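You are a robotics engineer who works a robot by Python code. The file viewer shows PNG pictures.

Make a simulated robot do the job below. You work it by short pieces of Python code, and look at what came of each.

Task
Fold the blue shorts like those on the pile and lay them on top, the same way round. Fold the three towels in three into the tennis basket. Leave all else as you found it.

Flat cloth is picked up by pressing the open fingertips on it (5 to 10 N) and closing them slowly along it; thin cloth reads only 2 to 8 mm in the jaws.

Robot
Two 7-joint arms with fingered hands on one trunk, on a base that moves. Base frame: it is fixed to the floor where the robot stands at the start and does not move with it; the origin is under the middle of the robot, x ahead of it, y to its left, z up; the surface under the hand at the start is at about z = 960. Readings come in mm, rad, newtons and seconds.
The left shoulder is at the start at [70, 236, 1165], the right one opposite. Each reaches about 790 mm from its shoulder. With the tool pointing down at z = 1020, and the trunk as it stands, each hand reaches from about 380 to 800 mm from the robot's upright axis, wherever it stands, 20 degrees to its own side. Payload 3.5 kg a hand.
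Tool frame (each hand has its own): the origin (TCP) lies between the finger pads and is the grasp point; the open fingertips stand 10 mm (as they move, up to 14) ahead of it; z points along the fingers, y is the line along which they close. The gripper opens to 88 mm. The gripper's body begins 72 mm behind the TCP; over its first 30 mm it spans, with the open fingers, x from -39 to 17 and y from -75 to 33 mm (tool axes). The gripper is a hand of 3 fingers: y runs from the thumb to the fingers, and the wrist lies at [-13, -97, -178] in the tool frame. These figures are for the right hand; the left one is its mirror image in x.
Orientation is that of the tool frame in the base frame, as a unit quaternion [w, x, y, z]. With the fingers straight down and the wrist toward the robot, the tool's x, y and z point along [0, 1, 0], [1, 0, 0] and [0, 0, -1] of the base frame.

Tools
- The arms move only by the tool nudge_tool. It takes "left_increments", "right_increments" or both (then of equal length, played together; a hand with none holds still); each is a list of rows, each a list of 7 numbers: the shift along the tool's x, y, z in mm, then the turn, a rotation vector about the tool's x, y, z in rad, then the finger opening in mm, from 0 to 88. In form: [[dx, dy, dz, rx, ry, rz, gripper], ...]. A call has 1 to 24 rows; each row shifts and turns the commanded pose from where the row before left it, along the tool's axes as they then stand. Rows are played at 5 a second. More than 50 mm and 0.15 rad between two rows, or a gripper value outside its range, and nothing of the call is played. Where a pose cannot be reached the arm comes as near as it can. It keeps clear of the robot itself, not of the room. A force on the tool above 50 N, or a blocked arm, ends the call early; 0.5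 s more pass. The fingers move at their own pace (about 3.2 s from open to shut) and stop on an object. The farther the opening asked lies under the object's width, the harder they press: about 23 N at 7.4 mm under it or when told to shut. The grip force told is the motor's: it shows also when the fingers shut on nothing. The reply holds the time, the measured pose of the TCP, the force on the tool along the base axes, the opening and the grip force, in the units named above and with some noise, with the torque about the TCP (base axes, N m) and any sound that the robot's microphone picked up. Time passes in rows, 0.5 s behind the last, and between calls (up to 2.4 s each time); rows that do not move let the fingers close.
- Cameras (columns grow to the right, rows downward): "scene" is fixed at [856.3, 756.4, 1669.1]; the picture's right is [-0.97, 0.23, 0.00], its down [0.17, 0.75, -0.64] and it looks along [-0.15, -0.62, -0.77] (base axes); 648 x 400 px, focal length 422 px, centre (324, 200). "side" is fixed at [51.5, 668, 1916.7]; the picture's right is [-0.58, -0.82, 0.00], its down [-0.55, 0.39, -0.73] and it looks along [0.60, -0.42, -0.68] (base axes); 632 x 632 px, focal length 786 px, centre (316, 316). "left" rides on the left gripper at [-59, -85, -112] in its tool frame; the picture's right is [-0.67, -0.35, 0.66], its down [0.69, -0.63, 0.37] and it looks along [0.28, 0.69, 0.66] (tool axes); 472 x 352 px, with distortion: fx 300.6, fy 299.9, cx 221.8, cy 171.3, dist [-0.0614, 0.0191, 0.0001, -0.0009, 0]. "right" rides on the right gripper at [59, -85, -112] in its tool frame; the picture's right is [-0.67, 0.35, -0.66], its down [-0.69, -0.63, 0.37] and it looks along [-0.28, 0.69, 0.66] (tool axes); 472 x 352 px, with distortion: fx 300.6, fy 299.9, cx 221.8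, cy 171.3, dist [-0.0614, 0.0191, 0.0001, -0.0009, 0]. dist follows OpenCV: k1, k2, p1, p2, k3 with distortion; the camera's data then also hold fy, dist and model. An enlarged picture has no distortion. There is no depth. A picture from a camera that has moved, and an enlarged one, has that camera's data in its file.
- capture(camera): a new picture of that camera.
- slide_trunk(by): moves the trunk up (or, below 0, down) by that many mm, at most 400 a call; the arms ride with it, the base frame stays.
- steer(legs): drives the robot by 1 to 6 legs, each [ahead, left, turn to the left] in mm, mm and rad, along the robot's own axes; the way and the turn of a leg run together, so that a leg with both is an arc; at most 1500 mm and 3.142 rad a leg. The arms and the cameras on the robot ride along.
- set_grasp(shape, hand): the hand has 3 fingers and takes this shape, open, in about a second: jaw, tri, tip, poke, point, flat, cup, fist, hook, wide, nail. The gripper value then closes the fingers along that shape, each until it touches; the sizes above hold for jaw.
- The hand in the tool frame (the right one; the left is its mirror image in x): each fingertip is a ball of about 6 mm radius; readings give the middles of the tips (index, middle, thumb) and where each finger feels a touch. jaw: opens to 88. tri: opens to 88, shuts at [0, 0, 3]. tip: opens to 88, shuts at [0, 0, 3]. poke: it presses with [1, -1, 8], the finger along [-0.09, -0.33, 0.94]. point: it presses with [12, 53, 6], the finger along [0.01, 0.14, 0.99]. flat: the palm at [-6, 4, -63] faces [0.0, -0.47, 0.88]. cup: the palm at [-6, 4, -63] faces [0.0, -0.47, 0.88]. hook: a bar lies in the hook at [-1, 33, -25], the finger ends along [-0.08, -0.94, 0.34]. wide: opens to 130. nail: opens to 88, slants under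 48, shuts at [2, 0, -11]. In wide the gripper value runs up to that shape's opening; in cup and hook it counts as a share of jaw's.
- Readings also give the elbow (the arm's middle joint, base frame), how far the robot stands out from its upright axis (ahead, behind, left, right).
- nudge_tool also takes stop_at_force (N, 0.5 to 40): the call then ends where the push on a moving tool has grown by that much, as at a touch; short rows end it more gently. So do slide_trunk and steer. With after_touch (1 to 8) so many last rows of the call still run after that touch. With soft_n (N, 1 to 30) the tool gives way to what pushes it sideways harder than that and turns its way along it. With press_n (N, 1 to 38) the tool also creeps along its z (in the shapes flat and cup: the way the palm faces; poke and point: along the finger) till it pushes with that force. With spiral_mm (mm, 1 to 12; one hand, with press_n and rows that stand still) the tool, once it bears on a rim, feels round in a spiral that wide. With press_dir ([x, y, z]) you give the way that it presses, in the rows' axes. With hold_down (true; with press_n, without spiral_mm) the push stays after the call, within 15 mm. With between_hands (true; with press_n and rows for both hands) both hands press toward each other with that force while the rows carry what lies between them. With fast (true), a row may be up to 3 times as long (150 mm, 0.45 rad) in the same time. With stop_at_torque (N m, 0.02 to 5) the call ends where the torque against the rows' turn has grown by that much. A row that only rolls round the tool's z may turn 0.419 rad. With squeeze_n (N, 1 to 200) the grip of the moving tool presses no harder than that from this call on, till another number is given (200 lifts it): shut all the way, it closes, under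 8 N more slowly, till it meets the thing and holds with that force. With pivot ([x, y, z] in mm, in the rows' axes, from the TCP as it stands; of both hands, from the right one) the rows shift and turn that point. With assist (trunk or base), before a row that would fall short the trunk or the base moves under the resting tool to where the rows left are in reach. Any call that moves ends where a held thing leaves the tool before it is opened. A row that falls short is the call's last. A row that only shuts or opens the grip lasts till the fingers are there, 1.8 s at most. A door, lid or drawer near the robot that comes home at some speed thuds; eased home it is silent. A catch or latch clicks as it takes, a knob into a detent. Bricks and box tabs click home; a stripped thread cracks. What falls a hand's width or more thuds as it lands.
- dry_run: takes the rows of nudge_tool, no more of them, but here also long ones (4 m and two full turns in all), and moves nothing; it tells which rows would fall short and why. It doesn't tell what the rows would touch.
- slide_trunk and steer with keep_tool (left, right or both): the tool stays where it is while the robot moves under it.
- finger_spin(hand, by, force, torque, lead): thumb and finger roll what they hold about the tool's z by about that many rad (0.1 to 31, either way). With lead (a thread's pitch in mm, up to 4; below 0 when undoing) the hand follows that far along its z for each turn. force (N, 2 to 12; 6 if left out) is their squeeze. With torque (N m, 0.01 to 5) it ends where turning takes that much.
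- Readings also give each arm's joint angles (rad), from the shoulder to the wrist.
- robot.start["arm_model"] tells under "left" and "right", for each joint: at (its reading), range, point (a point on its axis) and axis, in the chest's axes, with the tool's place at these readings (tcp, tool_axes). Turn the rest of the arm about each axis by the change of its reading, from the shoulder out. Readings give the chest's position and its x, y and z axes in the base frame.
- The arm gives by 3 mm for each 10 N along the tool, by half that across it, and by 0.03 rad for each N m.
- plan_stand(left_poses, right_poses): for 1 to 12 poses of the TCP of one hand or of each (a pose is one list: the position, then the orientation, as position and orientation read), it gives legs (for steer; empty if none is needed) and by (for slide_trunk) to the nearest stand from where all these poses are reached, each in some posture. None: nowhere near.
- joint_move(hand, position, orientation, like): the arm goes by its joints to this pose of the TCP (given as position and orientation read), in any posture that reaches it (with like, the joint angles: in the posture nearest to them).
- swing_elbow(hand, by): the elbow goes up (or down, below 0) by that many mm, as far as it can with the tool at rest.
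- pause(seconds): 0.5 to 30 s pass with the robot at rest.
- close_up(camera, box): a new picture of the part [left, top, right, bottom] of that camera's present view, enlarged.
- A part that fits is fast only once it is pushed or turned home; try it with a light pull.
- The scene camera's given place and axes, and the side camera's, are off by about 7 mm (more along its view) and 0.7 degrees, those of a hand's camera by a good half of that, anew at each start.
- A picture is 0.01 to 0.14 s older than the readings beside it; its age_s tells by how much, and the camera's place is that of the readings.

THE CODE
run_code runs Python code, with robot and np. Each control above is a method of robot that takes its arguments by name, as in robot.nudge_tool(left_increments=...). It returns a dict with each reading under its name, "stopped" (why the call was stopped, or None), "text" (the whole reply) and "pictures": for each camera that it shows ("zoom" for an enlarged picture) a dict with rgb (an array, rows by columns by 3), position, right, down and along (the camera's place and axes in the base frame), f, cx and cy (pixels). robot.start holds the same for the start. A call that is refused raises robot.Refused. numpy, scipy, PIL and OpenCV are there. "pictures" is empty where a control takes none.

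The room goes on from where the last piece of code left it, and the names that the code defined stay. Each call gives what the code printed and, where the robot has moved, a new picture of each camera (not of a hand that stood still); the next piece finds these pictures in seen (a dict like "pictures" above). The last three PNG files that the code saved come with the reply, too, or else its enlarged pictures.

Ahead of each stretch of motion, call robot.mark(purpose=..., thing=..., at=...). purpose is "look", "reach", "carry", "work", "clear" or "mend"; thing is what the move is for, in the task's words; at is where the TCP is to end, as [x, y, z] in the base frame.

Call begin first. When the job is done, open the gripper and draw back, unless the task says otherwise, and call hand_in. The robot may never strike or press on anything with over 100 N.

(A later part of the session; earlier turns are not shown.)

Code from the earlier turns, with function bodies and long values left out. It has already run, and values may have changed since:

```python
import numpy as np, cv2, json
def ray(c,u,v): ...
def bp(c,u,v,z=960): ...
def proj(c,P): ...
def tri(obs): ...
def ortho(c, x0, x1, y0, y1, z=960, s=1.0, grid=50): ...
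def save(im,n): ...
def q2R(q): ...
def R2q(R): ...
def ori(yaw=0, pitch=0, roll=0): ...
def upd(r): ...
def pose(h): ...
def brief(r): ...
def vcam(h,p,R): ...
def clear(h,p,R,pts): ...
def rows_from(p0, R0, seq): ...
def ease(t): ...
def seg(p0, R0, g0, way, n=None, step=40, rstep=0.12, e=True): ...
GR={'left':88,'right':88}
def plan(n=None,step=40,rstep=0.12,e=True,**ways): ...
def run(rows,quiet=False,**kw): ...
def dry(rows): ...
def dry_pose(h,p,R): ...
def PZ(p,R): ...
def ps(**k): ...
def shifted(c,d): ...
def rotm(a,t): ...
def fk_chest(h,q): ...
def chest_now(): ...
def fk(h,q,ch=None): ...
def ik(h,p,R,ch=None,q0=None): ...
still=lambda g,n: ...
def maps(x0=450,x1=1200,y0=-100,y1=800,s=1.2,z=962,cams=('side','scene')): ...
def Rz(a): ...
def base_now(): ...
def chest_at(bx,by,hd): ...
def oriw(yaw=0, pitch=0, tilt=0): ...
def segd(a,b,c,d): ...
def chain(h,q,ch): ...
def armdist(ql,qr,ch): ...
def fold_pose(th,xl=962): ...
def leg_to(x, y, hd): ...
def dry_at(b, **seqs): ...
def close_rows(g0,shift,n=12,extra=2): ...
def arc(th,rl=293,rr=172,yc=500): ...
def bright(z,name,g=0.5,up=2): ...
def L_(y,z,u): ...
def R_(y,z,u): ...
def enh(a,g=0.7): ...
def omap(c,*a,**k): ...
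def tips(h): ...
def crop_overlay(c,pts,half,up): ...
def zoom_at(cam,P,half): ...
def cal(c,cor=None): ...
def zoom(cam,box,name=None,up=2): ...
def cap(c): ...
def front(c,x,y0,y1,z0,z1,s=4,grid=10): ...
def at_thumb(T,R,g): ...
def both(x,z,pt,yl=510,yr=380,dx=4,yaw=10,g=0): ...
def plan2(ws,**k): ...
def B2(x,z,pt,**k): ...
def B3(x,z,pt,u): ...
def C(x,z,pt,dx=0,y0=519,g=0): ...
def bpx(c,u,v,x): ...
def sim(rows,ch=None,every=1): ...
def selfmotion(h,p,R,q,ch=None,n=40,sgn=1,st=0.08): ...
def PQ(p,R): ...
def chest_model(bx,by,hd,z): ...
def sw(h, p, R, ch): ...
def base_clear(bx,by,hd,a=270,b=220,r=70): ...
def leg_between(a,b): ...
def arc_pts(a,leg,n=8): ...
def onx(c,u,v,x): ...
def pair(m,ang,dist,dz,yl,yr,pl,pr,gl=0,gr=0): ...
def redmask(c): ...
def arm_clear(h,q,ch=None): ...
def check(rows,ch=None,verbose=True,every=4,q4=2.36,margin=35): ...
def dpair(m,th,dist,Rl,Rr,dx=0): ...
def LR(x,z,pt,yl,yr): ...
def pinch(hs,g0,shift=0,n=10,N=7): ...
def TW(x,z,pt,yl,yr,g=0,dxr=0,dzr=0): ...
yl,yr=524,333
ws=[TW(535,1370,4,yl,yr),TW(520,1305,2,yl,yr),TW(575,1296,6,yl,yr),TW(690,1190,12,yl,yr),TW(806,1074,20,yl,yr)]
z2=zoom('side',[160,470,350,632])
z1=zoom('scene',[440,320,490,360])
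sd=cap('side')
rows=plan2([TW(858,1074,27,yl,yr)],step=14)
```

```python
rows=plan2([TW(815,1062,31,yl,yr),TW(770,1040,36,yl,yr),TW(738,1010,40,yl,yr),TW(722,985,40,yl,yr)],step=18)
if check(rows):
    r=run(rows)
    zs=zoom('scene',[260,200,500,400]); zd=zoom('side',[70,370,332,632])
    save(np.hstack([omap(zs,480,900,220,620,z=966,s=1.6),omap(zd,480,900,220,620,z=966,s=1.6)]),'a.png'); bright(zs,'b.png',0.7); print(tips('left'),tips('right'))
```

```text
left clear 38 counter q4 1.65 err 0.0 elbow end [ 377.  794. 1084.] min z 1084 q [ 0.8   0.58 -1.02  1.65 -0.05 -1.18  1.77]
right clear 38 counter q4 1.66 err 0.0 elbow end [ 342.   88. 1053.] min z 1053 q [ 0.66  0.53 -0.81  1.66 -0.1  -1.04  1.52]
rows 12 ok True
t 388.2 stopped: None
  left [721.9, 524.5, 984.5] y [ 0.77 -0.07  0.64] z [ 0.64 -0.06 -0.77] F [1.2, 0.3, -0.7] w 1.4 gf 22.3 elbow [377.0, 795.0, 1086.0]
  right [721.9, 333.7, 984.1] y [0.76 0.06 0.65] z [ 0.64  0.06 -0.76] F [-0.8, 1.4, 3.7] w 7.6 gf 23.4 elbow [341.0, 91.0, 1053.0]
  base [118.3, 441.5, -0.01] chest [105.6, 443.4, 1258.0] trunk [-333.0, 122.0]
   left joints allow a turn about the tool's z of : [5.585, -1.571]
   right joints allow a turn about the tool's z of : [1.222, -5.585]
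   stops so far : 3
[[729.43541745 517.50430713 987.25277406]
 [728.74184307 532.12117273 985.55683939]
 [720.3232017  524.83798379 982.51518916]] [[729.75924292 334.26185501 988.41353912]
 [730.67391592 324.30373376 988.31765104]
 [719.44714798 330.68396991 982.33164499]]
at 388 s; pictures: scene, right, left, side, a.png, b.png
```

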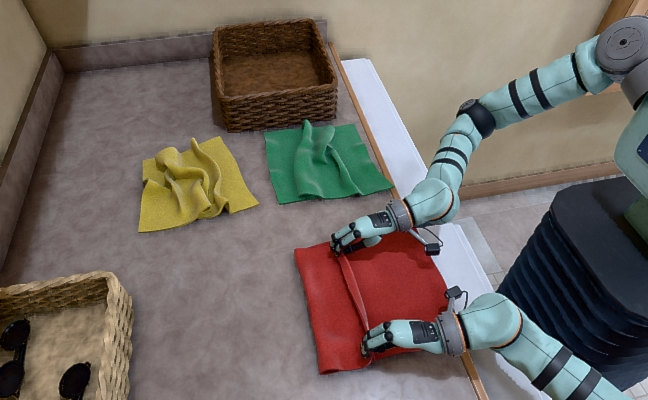

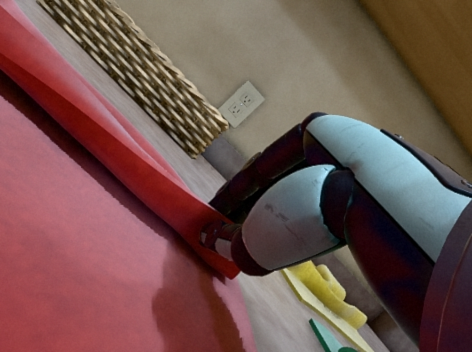

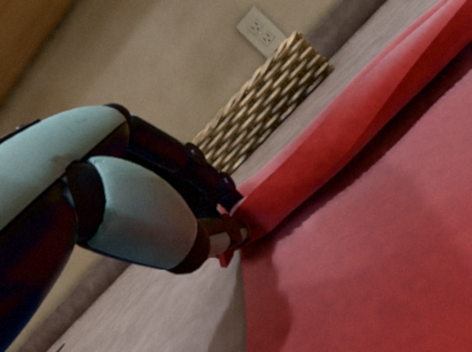

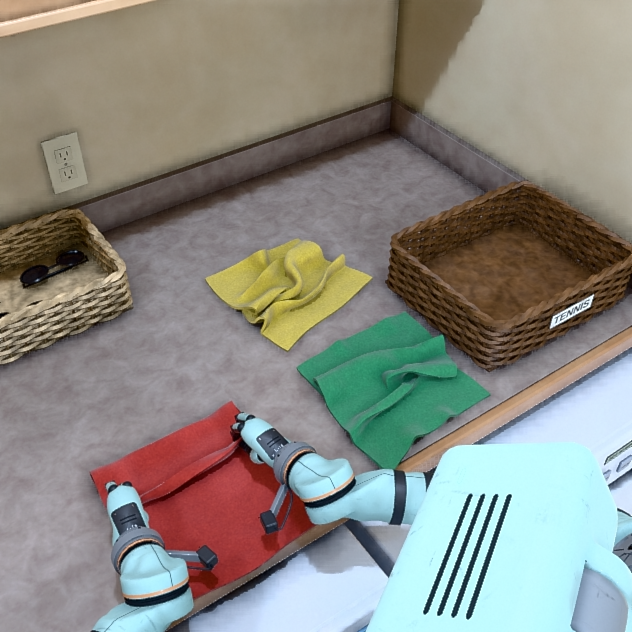

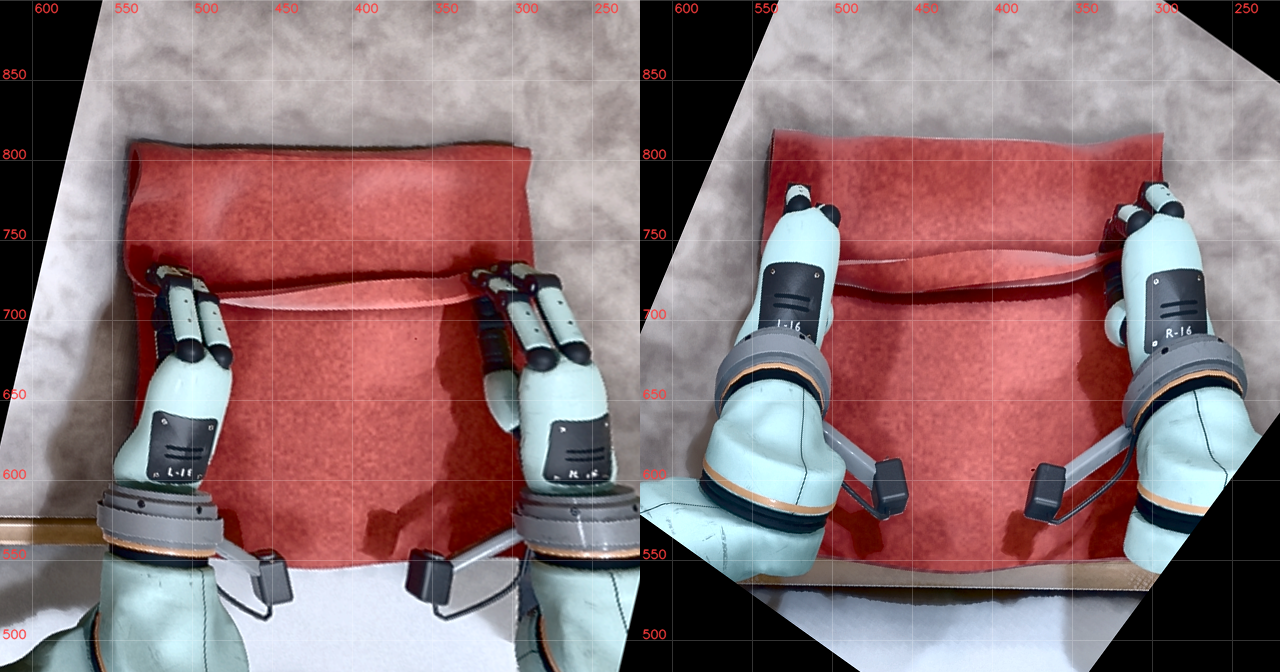

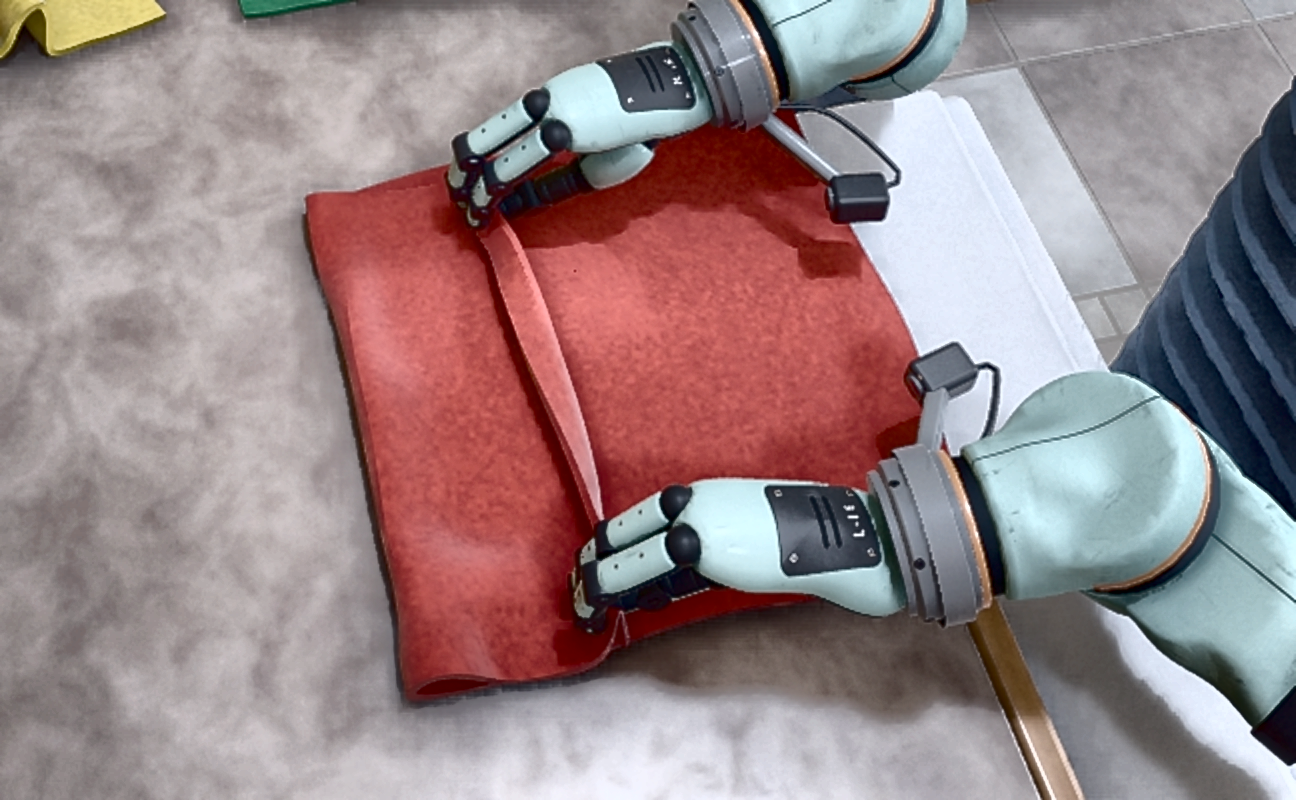

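```python
robot.mark(purpose='clear',thing='red towel, first flap',at=[690,524,980])
rows={}
for h,yaw,y in (('left',-5,524.5),('right',5,332)):
    seq=[]
    for x,z,pt,g in [(716,979,38,0),(712,976,34,0),(711,975,29,8),(710,975,24,14),(709,975,19,20),(708,975,15,26),(707,975,12,28)]:
        p,R,_=at_thumb([x,y,z],ori(yaw,pt),max(g,4)); seq.append((p,R,g))
    rows[h+'_increments']=rows_from(*pose(h),seq)
if check(rows,margin=25):
    r=run(rows)
    zs=zoom('scene',[280,220,460,390]); zd=zoom('side',[70,370,290,590]); bright(zs,'a.png',0.7); bright(zd,'b.png',0.7); print(tips('left'),tips('right'))
```

```text
left clear 42 counter q4 1.66 err 0.0 elbow end [ 418.  774. 1136.] min z 1090 q [ 1.02  0.57 -0.98  1.5   0.76 -1.34  1.45]
right clear 42 counter q4 1.67 err 0.0 elbow end [ 393.  107. 1103.] min z 1057 q [ 0.89  0.52 -0.77  1.51  0.72 -1.36  1.25]
rows 7 ok True
t 390.1 stopped: None
  left [726.3, 523.1, 980.7] y [ 0.97 -0.09  0.22] z [ 0.22 -0.02 -0.98] F [-1.0, 1.3, -0.1] w 26.5 gf 0.1 elbow [417.0, 776.0, 1136.0]
  right [726.3, 332.7, 981.4] y [0.97 0.09 0.2 ] z [ 0.2   0.02 -0.98] F [-2.7, 0.3, 1.0] w 27.8 gf 0.0 elbow [393.0, 104.0, 1106.0]
  base [118.3, 441.5, -0.01] chest [106.2, 443.5, 1258.4] trunk [-333.0, 122.0]
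   left joints allow a turn about the tool's z of : [1.92, -1.745]
   right joints allow a turn about the tool's z of : [1.745, -1.745]
   stops so far : 3
[[746.01587332 516.60926029 982.83884015]
 [747.15229212 529.35664486 981.48505326]
 [707.45909578 524.68557909 974.0452072 ]] [[745.44154177 339.26880369 982.65785405]
 [747.52662527 325.40447824 981.65640183]
 [706.56419738 330.71306239 975.11587922]]
at 390 s; pictures: scene, right, left, side, a.png, b.png
```

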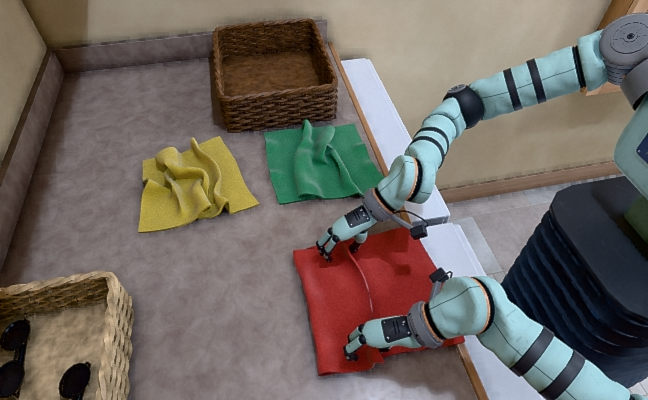

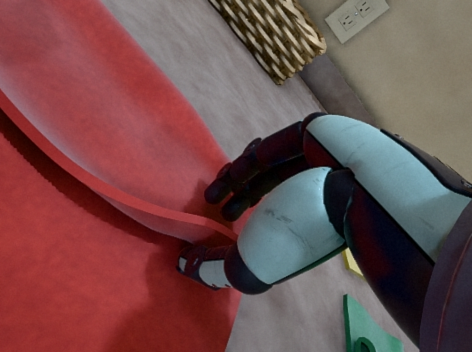

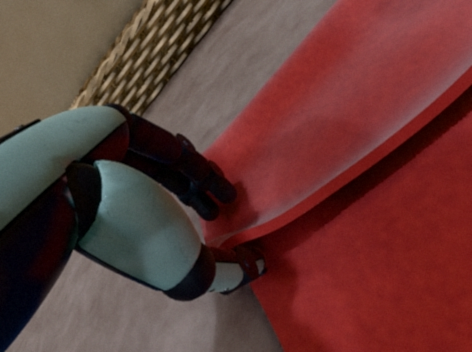

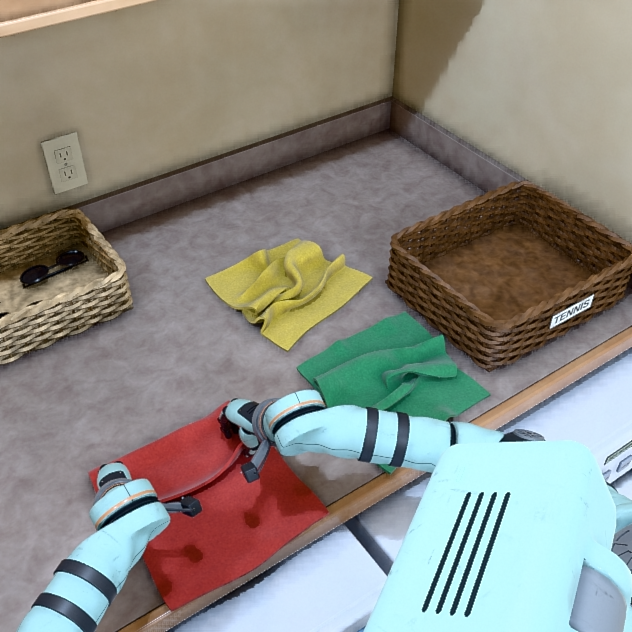

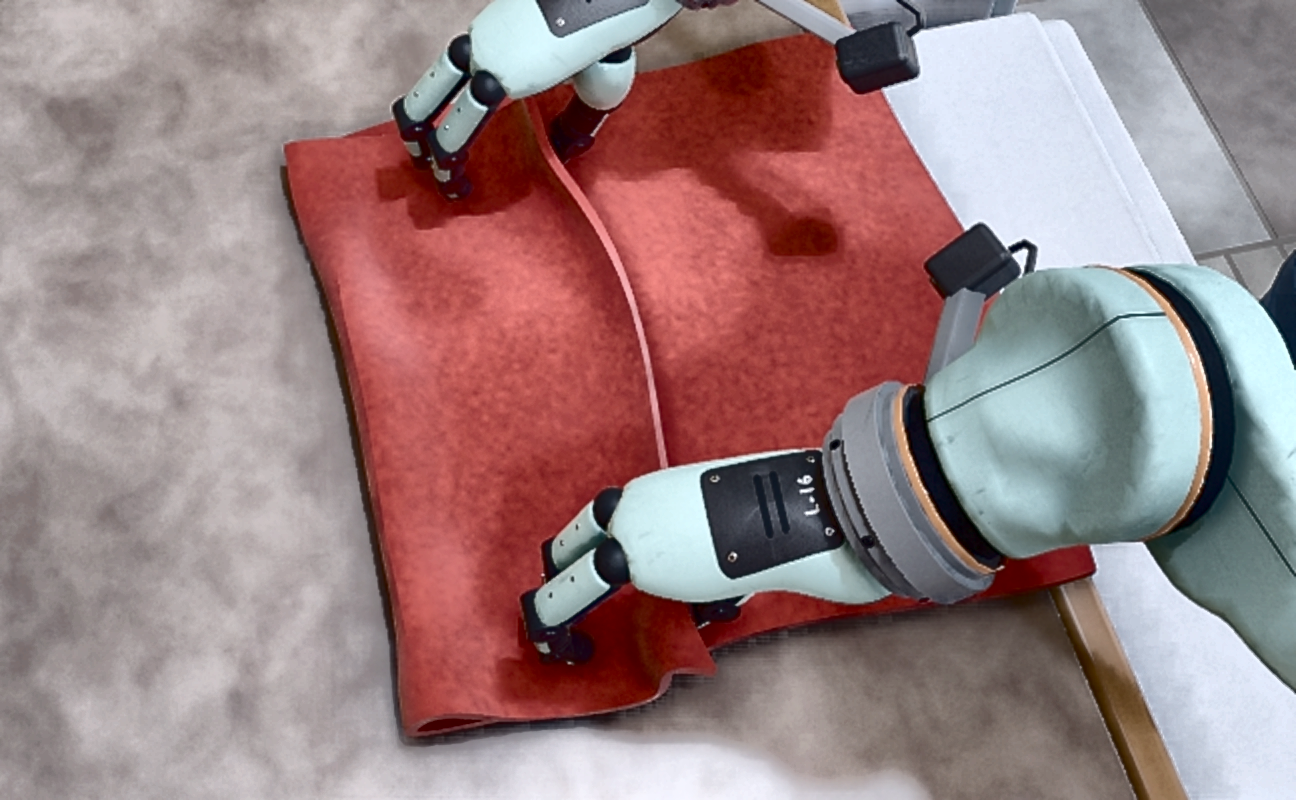

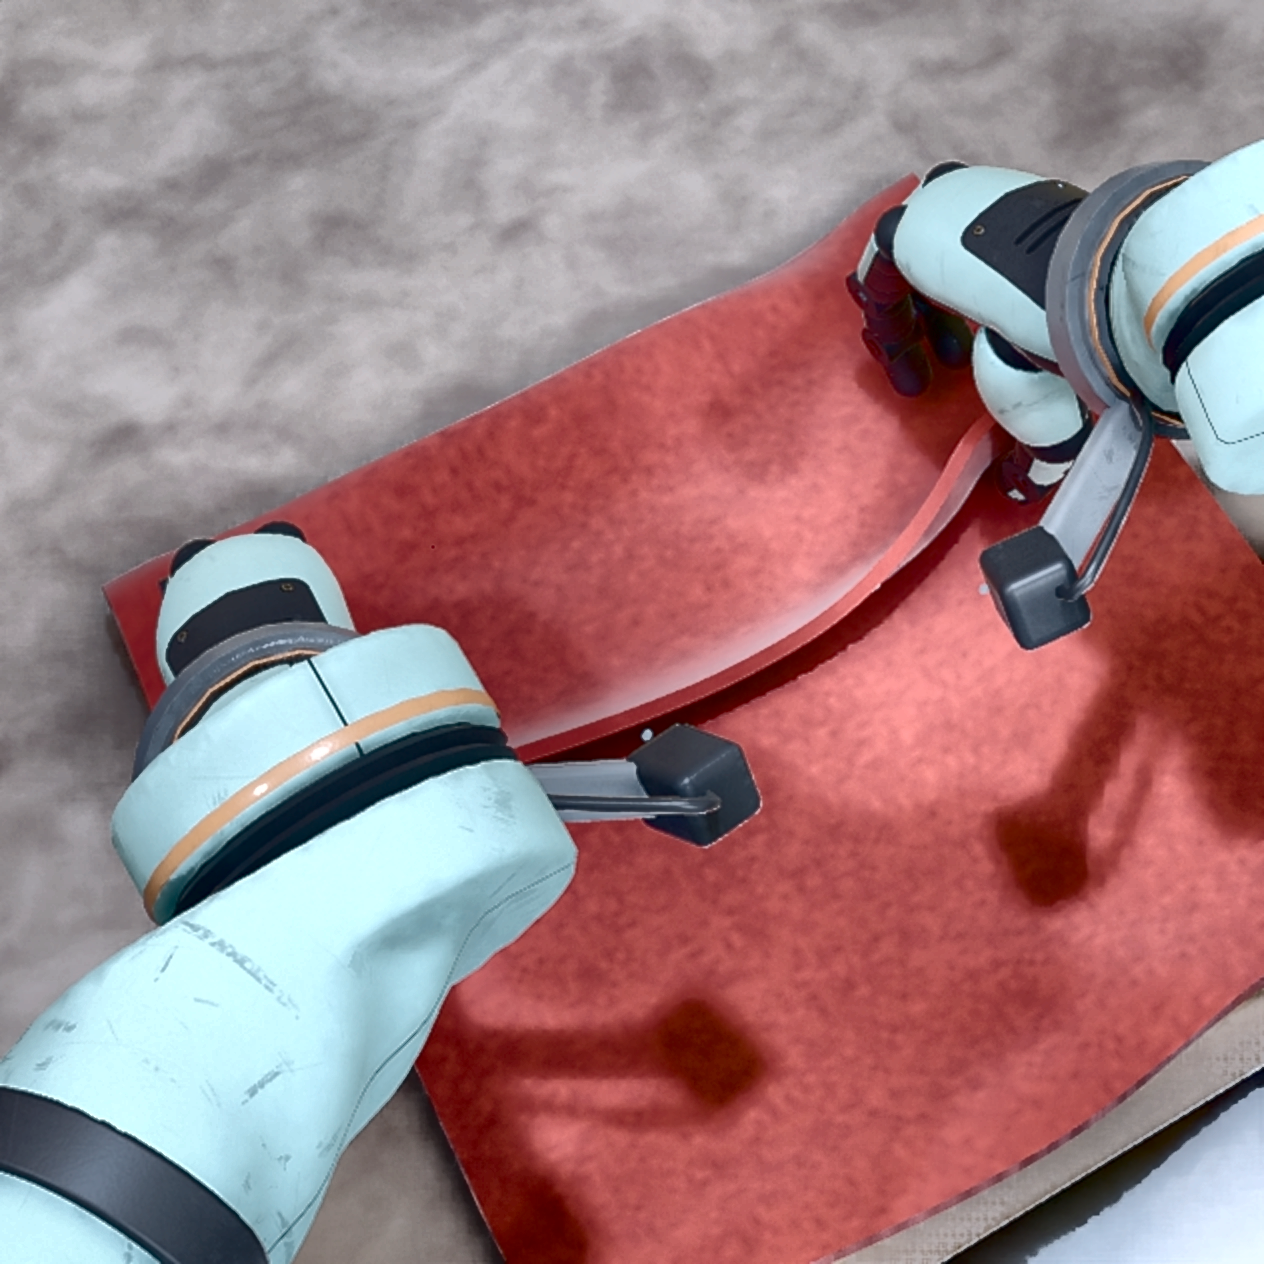

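```python
def at_fingers(F,R,g): return (np.array(F,float)-R@np.array([0,max(g,4)/2+6,3]),R,g)
def near_edge_way(h,y,xf,z=975,g=34,pt=28):
    yaw=-4 if h=='left' else 4
    return at_fingers([xf,y,z],ori(yaw,pt),g)
robot.mark(purpose='reach',thing='red towel, near edge',at=[560,513,963])
Lw=[([690,523,980],ori(-5,11),28),([648,521,981],ori(-5,12),30),near_edge_way('left',515,600,1004,34,24),near_edge_way('left',513,582,976)]
Rw=[([690,330,980],ori(5,11),28),([648,326,981],ori(5,12),30),near_edge_way('right',314,600,1004,34,24),near_edge_way('right',312,582,976)]
rows=plan(left=Lw,right=Rw,step=18)
s=seg(*pose('left'),28,Lw,step=18); print([ (at_thumb([0,0,0],R,g)[0]*-1+p).round()[[0,2]].tolist() for p,R,g in s])
print(check(rows,margin=25))
```

```text
[[699.0, 974.0], [687.0, 974.0], [673.0, 974.0], [658.0, 974.0], [640.0, 974.0], [623.0, 975.0], [604.0, 978.0], [585.0, 982.0], [569.0, 986.0], [557.0, 986.0], [550.0, 979.0], [544.0, 966.0], [541.0, 955.0]]
left clear 63 counter q4 2.19 err 0.0 elbow end [ 339.  821. 1064.] min z 1064 q [ 0.66  0.65 -1.14  2.17  0.26 -1.77  1.92]
right clear 63 counter q4 2.25 err 0.0 elbow end [ 269.   28. 1043.] min z 1043 q [ 0.41  0.73 -0.89  2.23  0.17 -1.52  1.63]
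rows 13 ok True
True
at 390 s; pictures: scene, side
```

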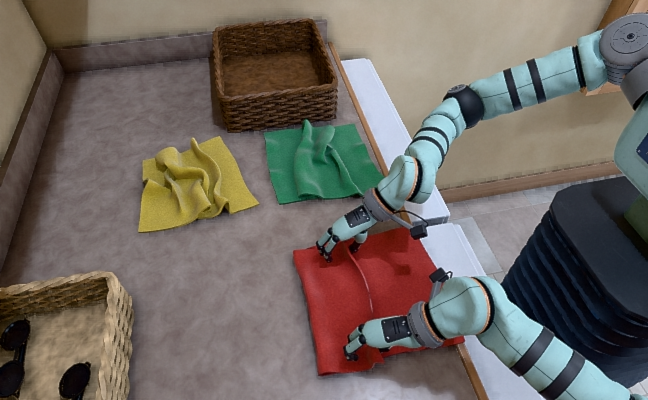

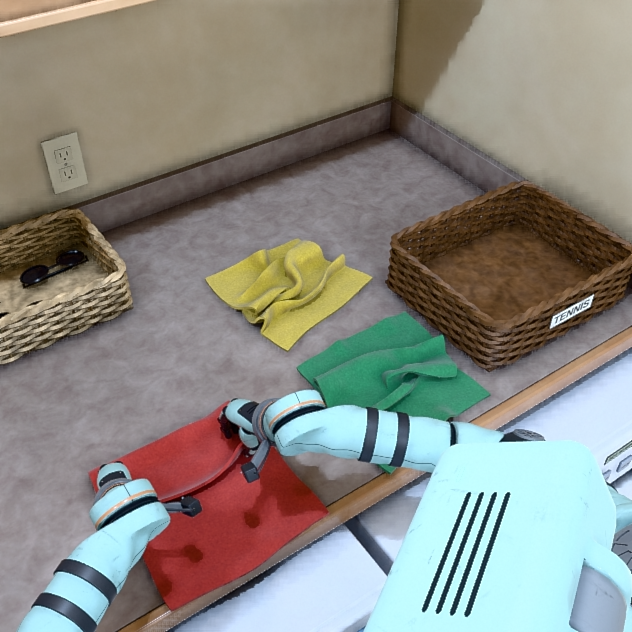

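```python
Lw=[([690,523,980],ori(-5,11),28),([648,521,981],ori(-5,12),30),near_edge_way('left',513,582,998,34,27)]
Rw=[([690,330,980],ori(5,11),28),([648,326,981],ori(5,12),30),near_edge_way('right',312,582,998,34,27)]
rows=plan(left=Lw,right=Rw,step=18)
if check(rows,margin=25):
    r=run(rows)
    zs=zoom('scene',[280,200,500,400]); zd=zoom('side',[70,370,332,632]); l=cap('left'); rr=cap('right')
    save(np.hstack([omap(zs,480,860,240,600,z=966,s=1.8),omap(zd,480,860,240,600,z=966,s=1.8)]),'a.png'); bright(zs,'b.png',0.7); print(tips('left'),tips('right'))
    save(np.hstack([omap(l,510,630,440,560,z=963,s=5,grid=10),omap(rr,510,630,260,380,z=963,s=5,grid=10)]),'c.png')
```

```text
left clear 66 counter q4 2.21 err 0.0 elbow end [ 342.  819. 1066.] min z 1066 q [ 0.67  0.64 -1.08  2.21  0.36 -1.83  1.89]
right clear 65 counter q4 2.28 err 0.0 elbow end [ 276.   30. 1046.] min z 1046 q [ 0.44  0.72 -0.83  2.28  0.28 -1.6   1.6 ]
rows 12 ok True
t 393.8 stopped: None
  left [560.3, 513.7, 991.5] y [ 0.89 -0.06  0.45] z [ 0.45 -0.03 -0.89] F [0.9, 3.0, -0.6] w 32.0 gf 0.1 elbow [346.0, 818.0, 1067.0]
  right [560.1, 312.0, 989.8] y [0.89 0.06 0.45] z [ 0.45  0.03 -0.89] F [0.7, -0.7, 2.2] w 33.4 gf 0.1 elbow [279.0, 31.0, 1047.0]
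  base [118.3, 441.5, -0.01] chest [104.7, 443.2, 1257.5] trunk [-333.0, 122.0]
   left joints allow a turn about the tool's z of : [3.491, -1.047]
   right joints allow a turn about the tool's z of : [1.222, -1.571]
   stops so far : 3
[[580.94007152 507.07490594 997.51627594]
 [582.96960184 521.06880519 998.50712941]
 [540.2965316  515.57208058 979.35888942]] [[581.97998917 318.5098613  996.95456357]
 [582.26562855 304.39685708 998.07327798]
 [541.10030622 310.39617129 977.20716991]]
at 394 s; pictures: scene, right, left, side, a.png, b.png, c.png
```

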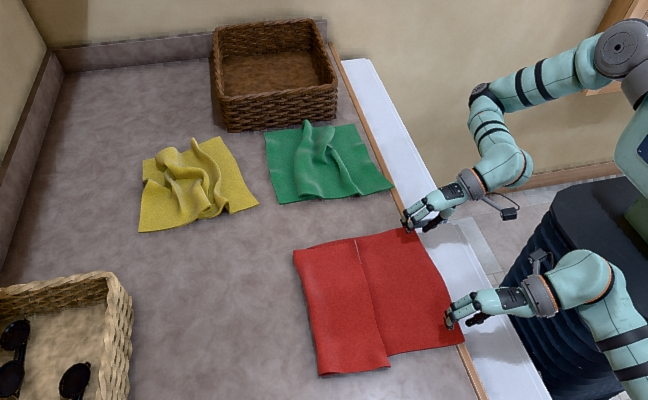

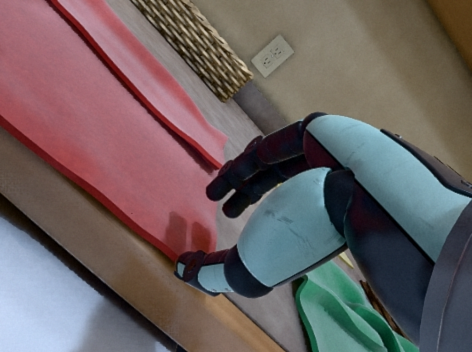

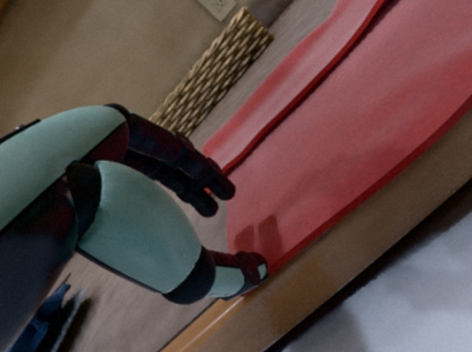

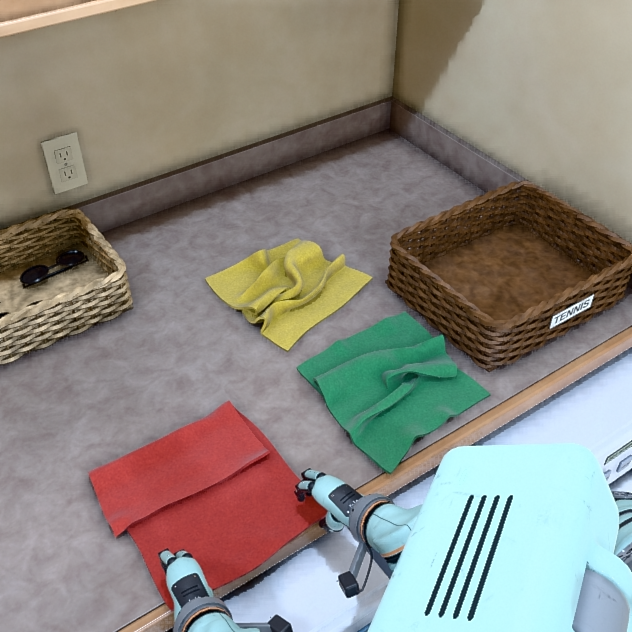

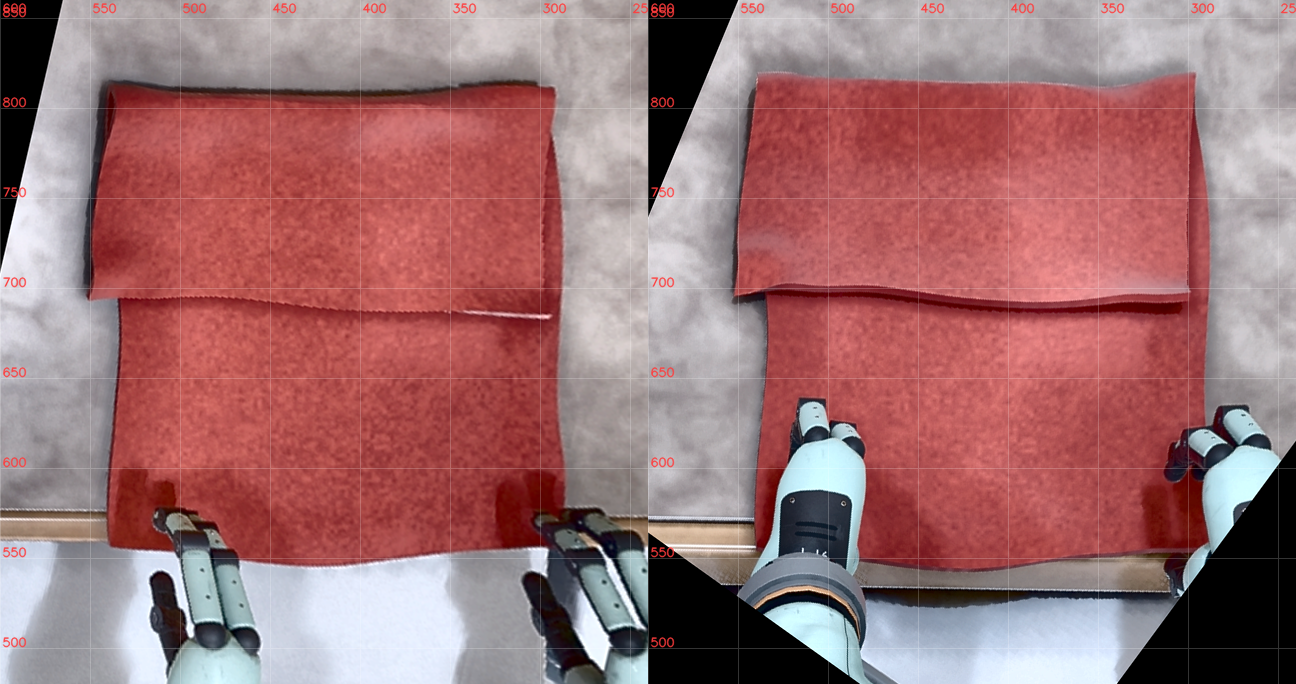

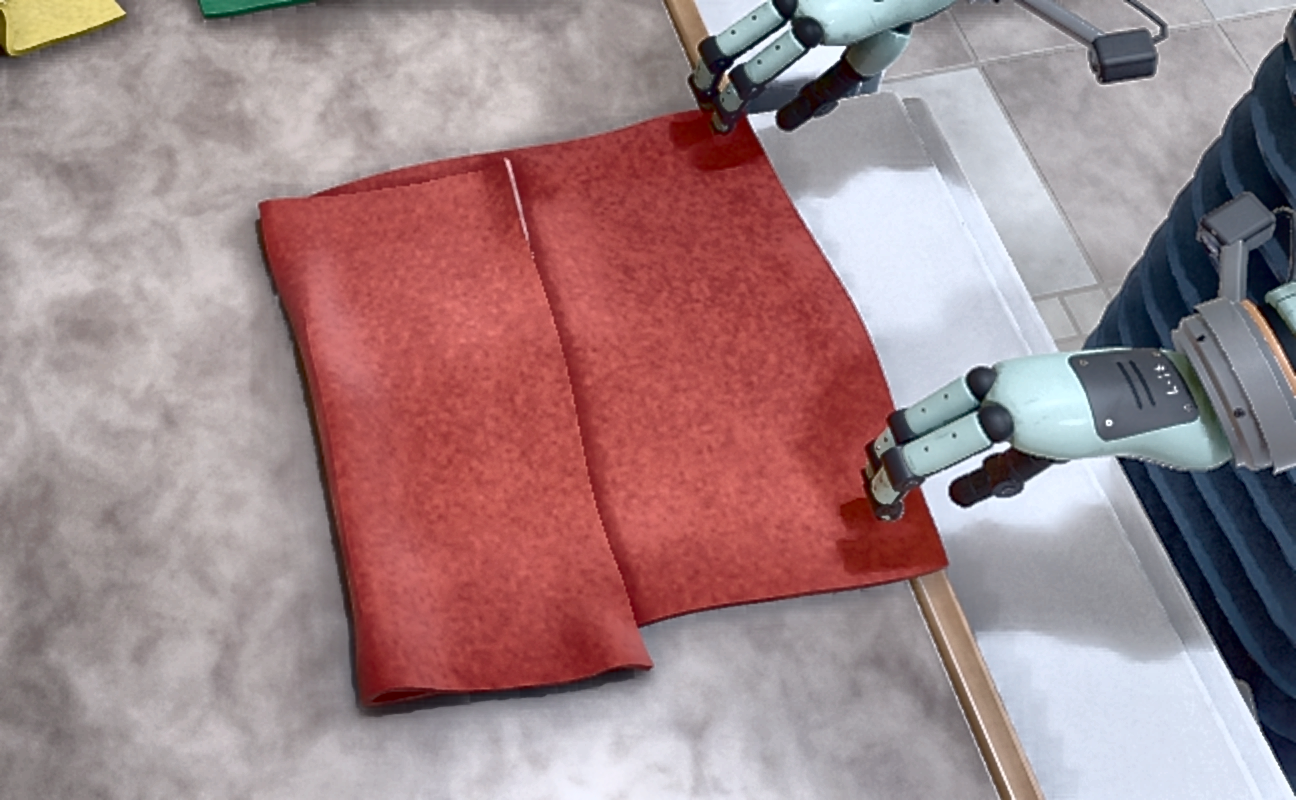

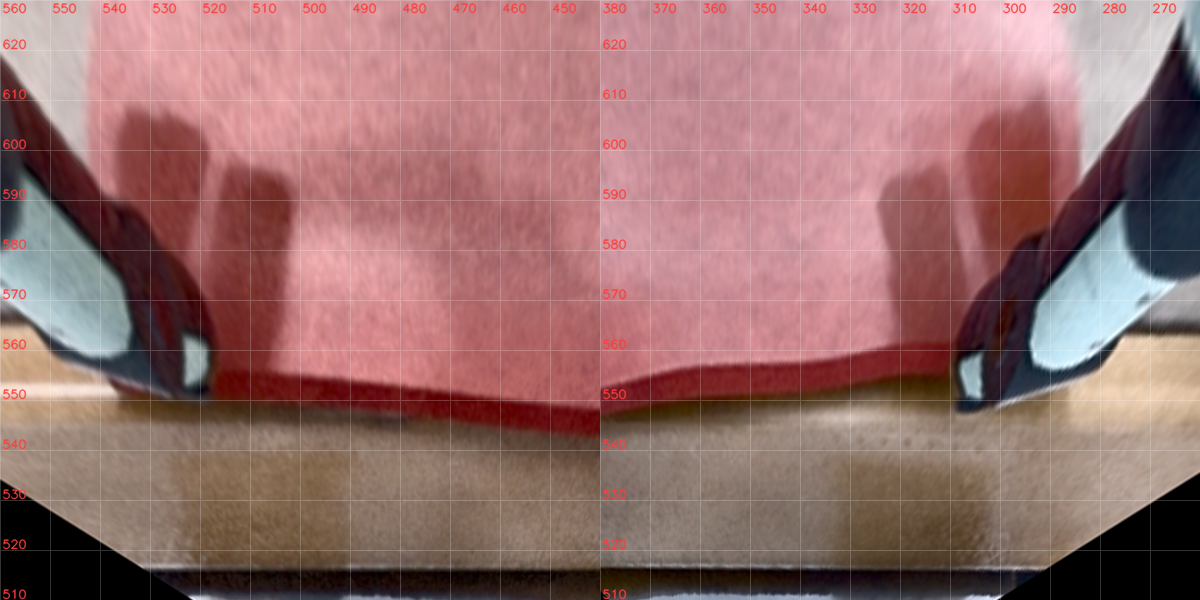

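```python
def slide_grip(yl,yr,xf=583,g0=35,pt=28,N=4,n=9):
    rows=plan(left=[near_edge_way('left',yl,xf,973,g0,pt)],right=[near_edge_way('right',yr,xf,973,g0,pt)],step=12)
    if not check(rows,margin=25): return
    run(rows,quiet=True)
    pd=[0,-float(np.sin(np.radians(pt))),float(np.cos(np.radians(pt)))]
    r=robot.nudge_tool(left_increments=still(g0,4),right_increments=still(g0,4),press_n=N,press_dir=pd); upd(r)
    print('pressed',tips('left').round(1).tolist(),tips('right').round(1).tolist(),r.get('left_touch'),r.get('right_touch'))
    gs=np.linspace(g0,4,n+1)[1:]; dl=(g0-4)/2/n; v=ori(0,pt).T@np.array([-dl*np.cos(np.radians(pt)),0,dl*np.sin(np.radians(pt))])
    rs=[[*map(float,v),0,0,0,float(g)] for g in gs]+still(0,2)
    r=robot.nudge_tool(left_increments=rs,right_increments=rs,press_n=N,press_dir=pd); upd(r); GR['left']=GR['right']=0; brief(r)
    print(tips('left').round(1).tolist(),tips('right').round(1).tolist()); return r
r=slide_grip(514,311)
z=zoom('left',[150,140,370,305]); bright(z,'a.png',0.7); z=zoom('right',[110,140,330,305]); bright(z,'b.png',0.7)
```

```text
left clear 60 counter q4 2.20 err 0.0 elbow end [ 338.  822. 1065.] min z 1065 q [ 0.66  0.66 -1.15  2.16  0.26 -1.76  1.93]
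right clear 60 counter q4 2.26 err 0.0 elbow end [ 269.   26. 1045.] min z 1045 q [ 0.42  0.73 -0.9   2.22  0.16 -1.51  1.64]
rows 3 ok True
pressed [[582.6, 508.9, 969.4], [583.1, 523.2, 969.8], [539.4, 518.6, 946.6]] [[582.2, 315.6, 971.8], [584.3, 302.2, 972.0], [540.6, 306.3, 951.3]] None None
t 399.7 stopped: None
  left [546.5, 516.5, 967.0] y [ 0.88 -0.06  0.47] z [ 0.47 -0.03 -0.88] F [2.1, 1.4, 5.4] w 10.8 gf 22.6 elbow [329.0, 823.0, 1055.0]
  right [546.7, 308.6, 971.8] y [0.88 0.06 0.47] z [ 0.47  0.03 -0.88] F [-0.3, 0.6, 5.7] w 0.0 gf 22.6 elbow [261.0, 26.0, 1040.0]
  base [118.3, 441.5, -0.01] chest [103.4, 443.3, 1257.6] trunk [-333.0, 122.0]
   left_mean force : [1.99, 1.07, 4.59]
   right_mean force : [0.19, 0.64, 5.8]
   left joints allow a turn about the tool's z of : [3.491, -1.047]
   right joints allow a turn about the tool's z of : [1.222, -4.014]
   stops so far : 3
[[556.9, 512.3, 969.1], [557.8, 525.4, 971.2], [544.4, 515.8, 966.4]] [[545.3, 313.7, 969.3], [549.0, 299.2, 968.1], [550.8, 306.5, 973.1]]
at 400 s; pictures: scene, right, left, side, a.png, b.png
```

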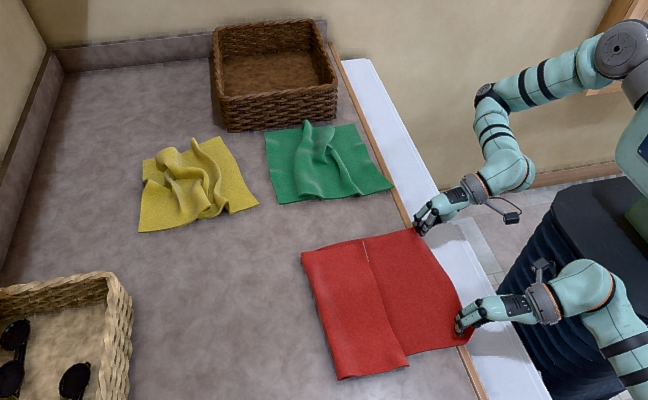

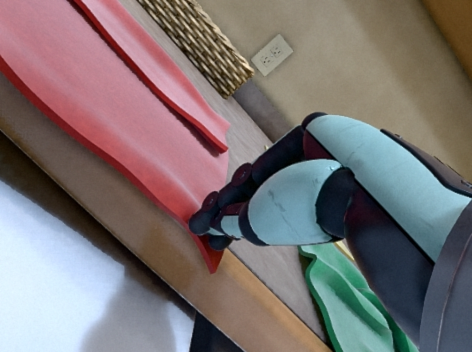

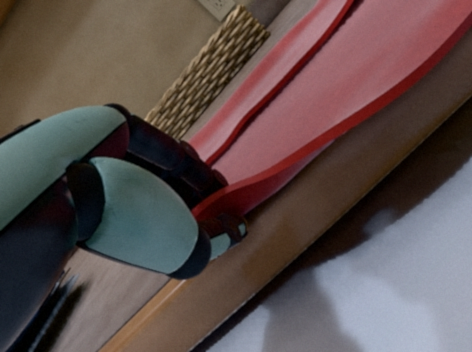

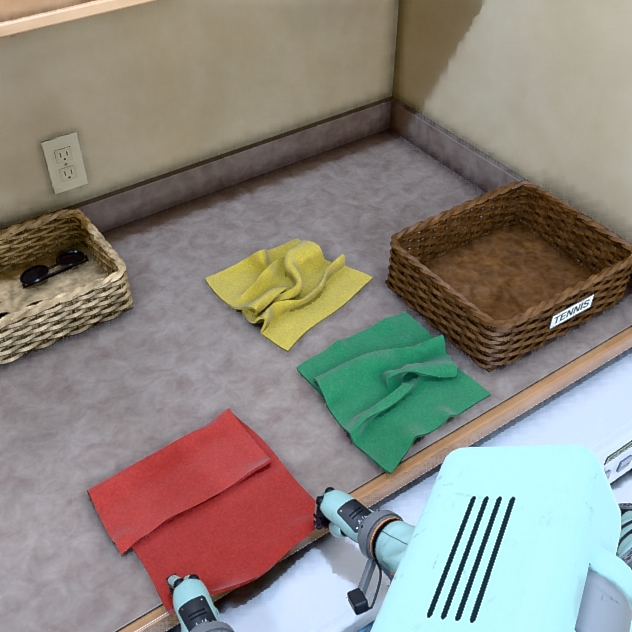

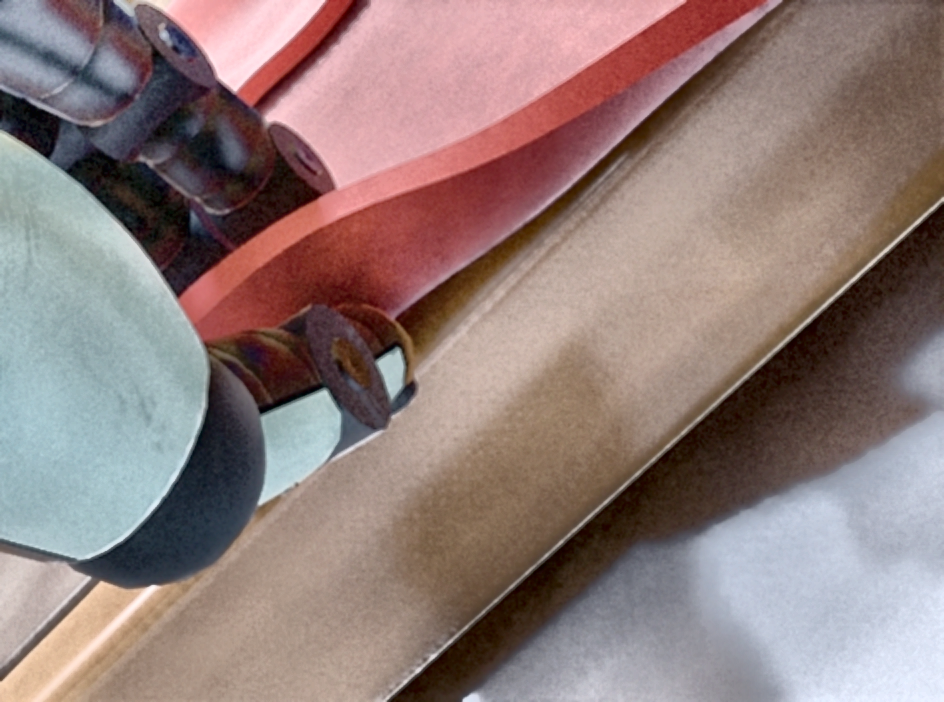

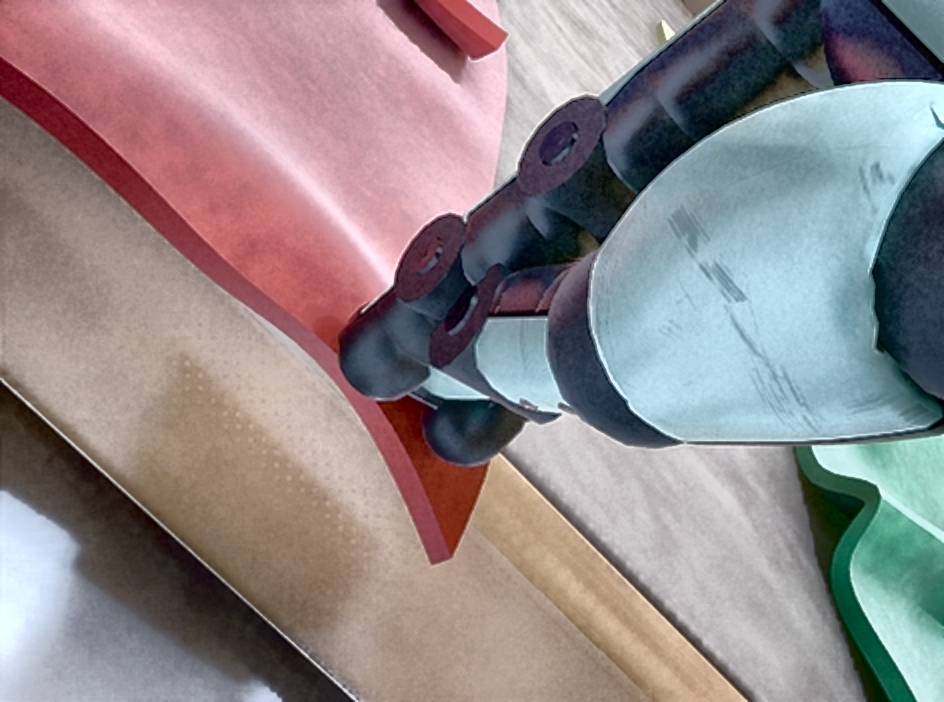

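```python
a=zoom('scene',[280,200,500,400],'a.png'); b=zoom('side',[70,370,332,632],'b.png')
c=cap('right'); bright(c,'c.png',g=0.7)
```

```text
at 400 s; pictures: a.png, b.png, c.png
```

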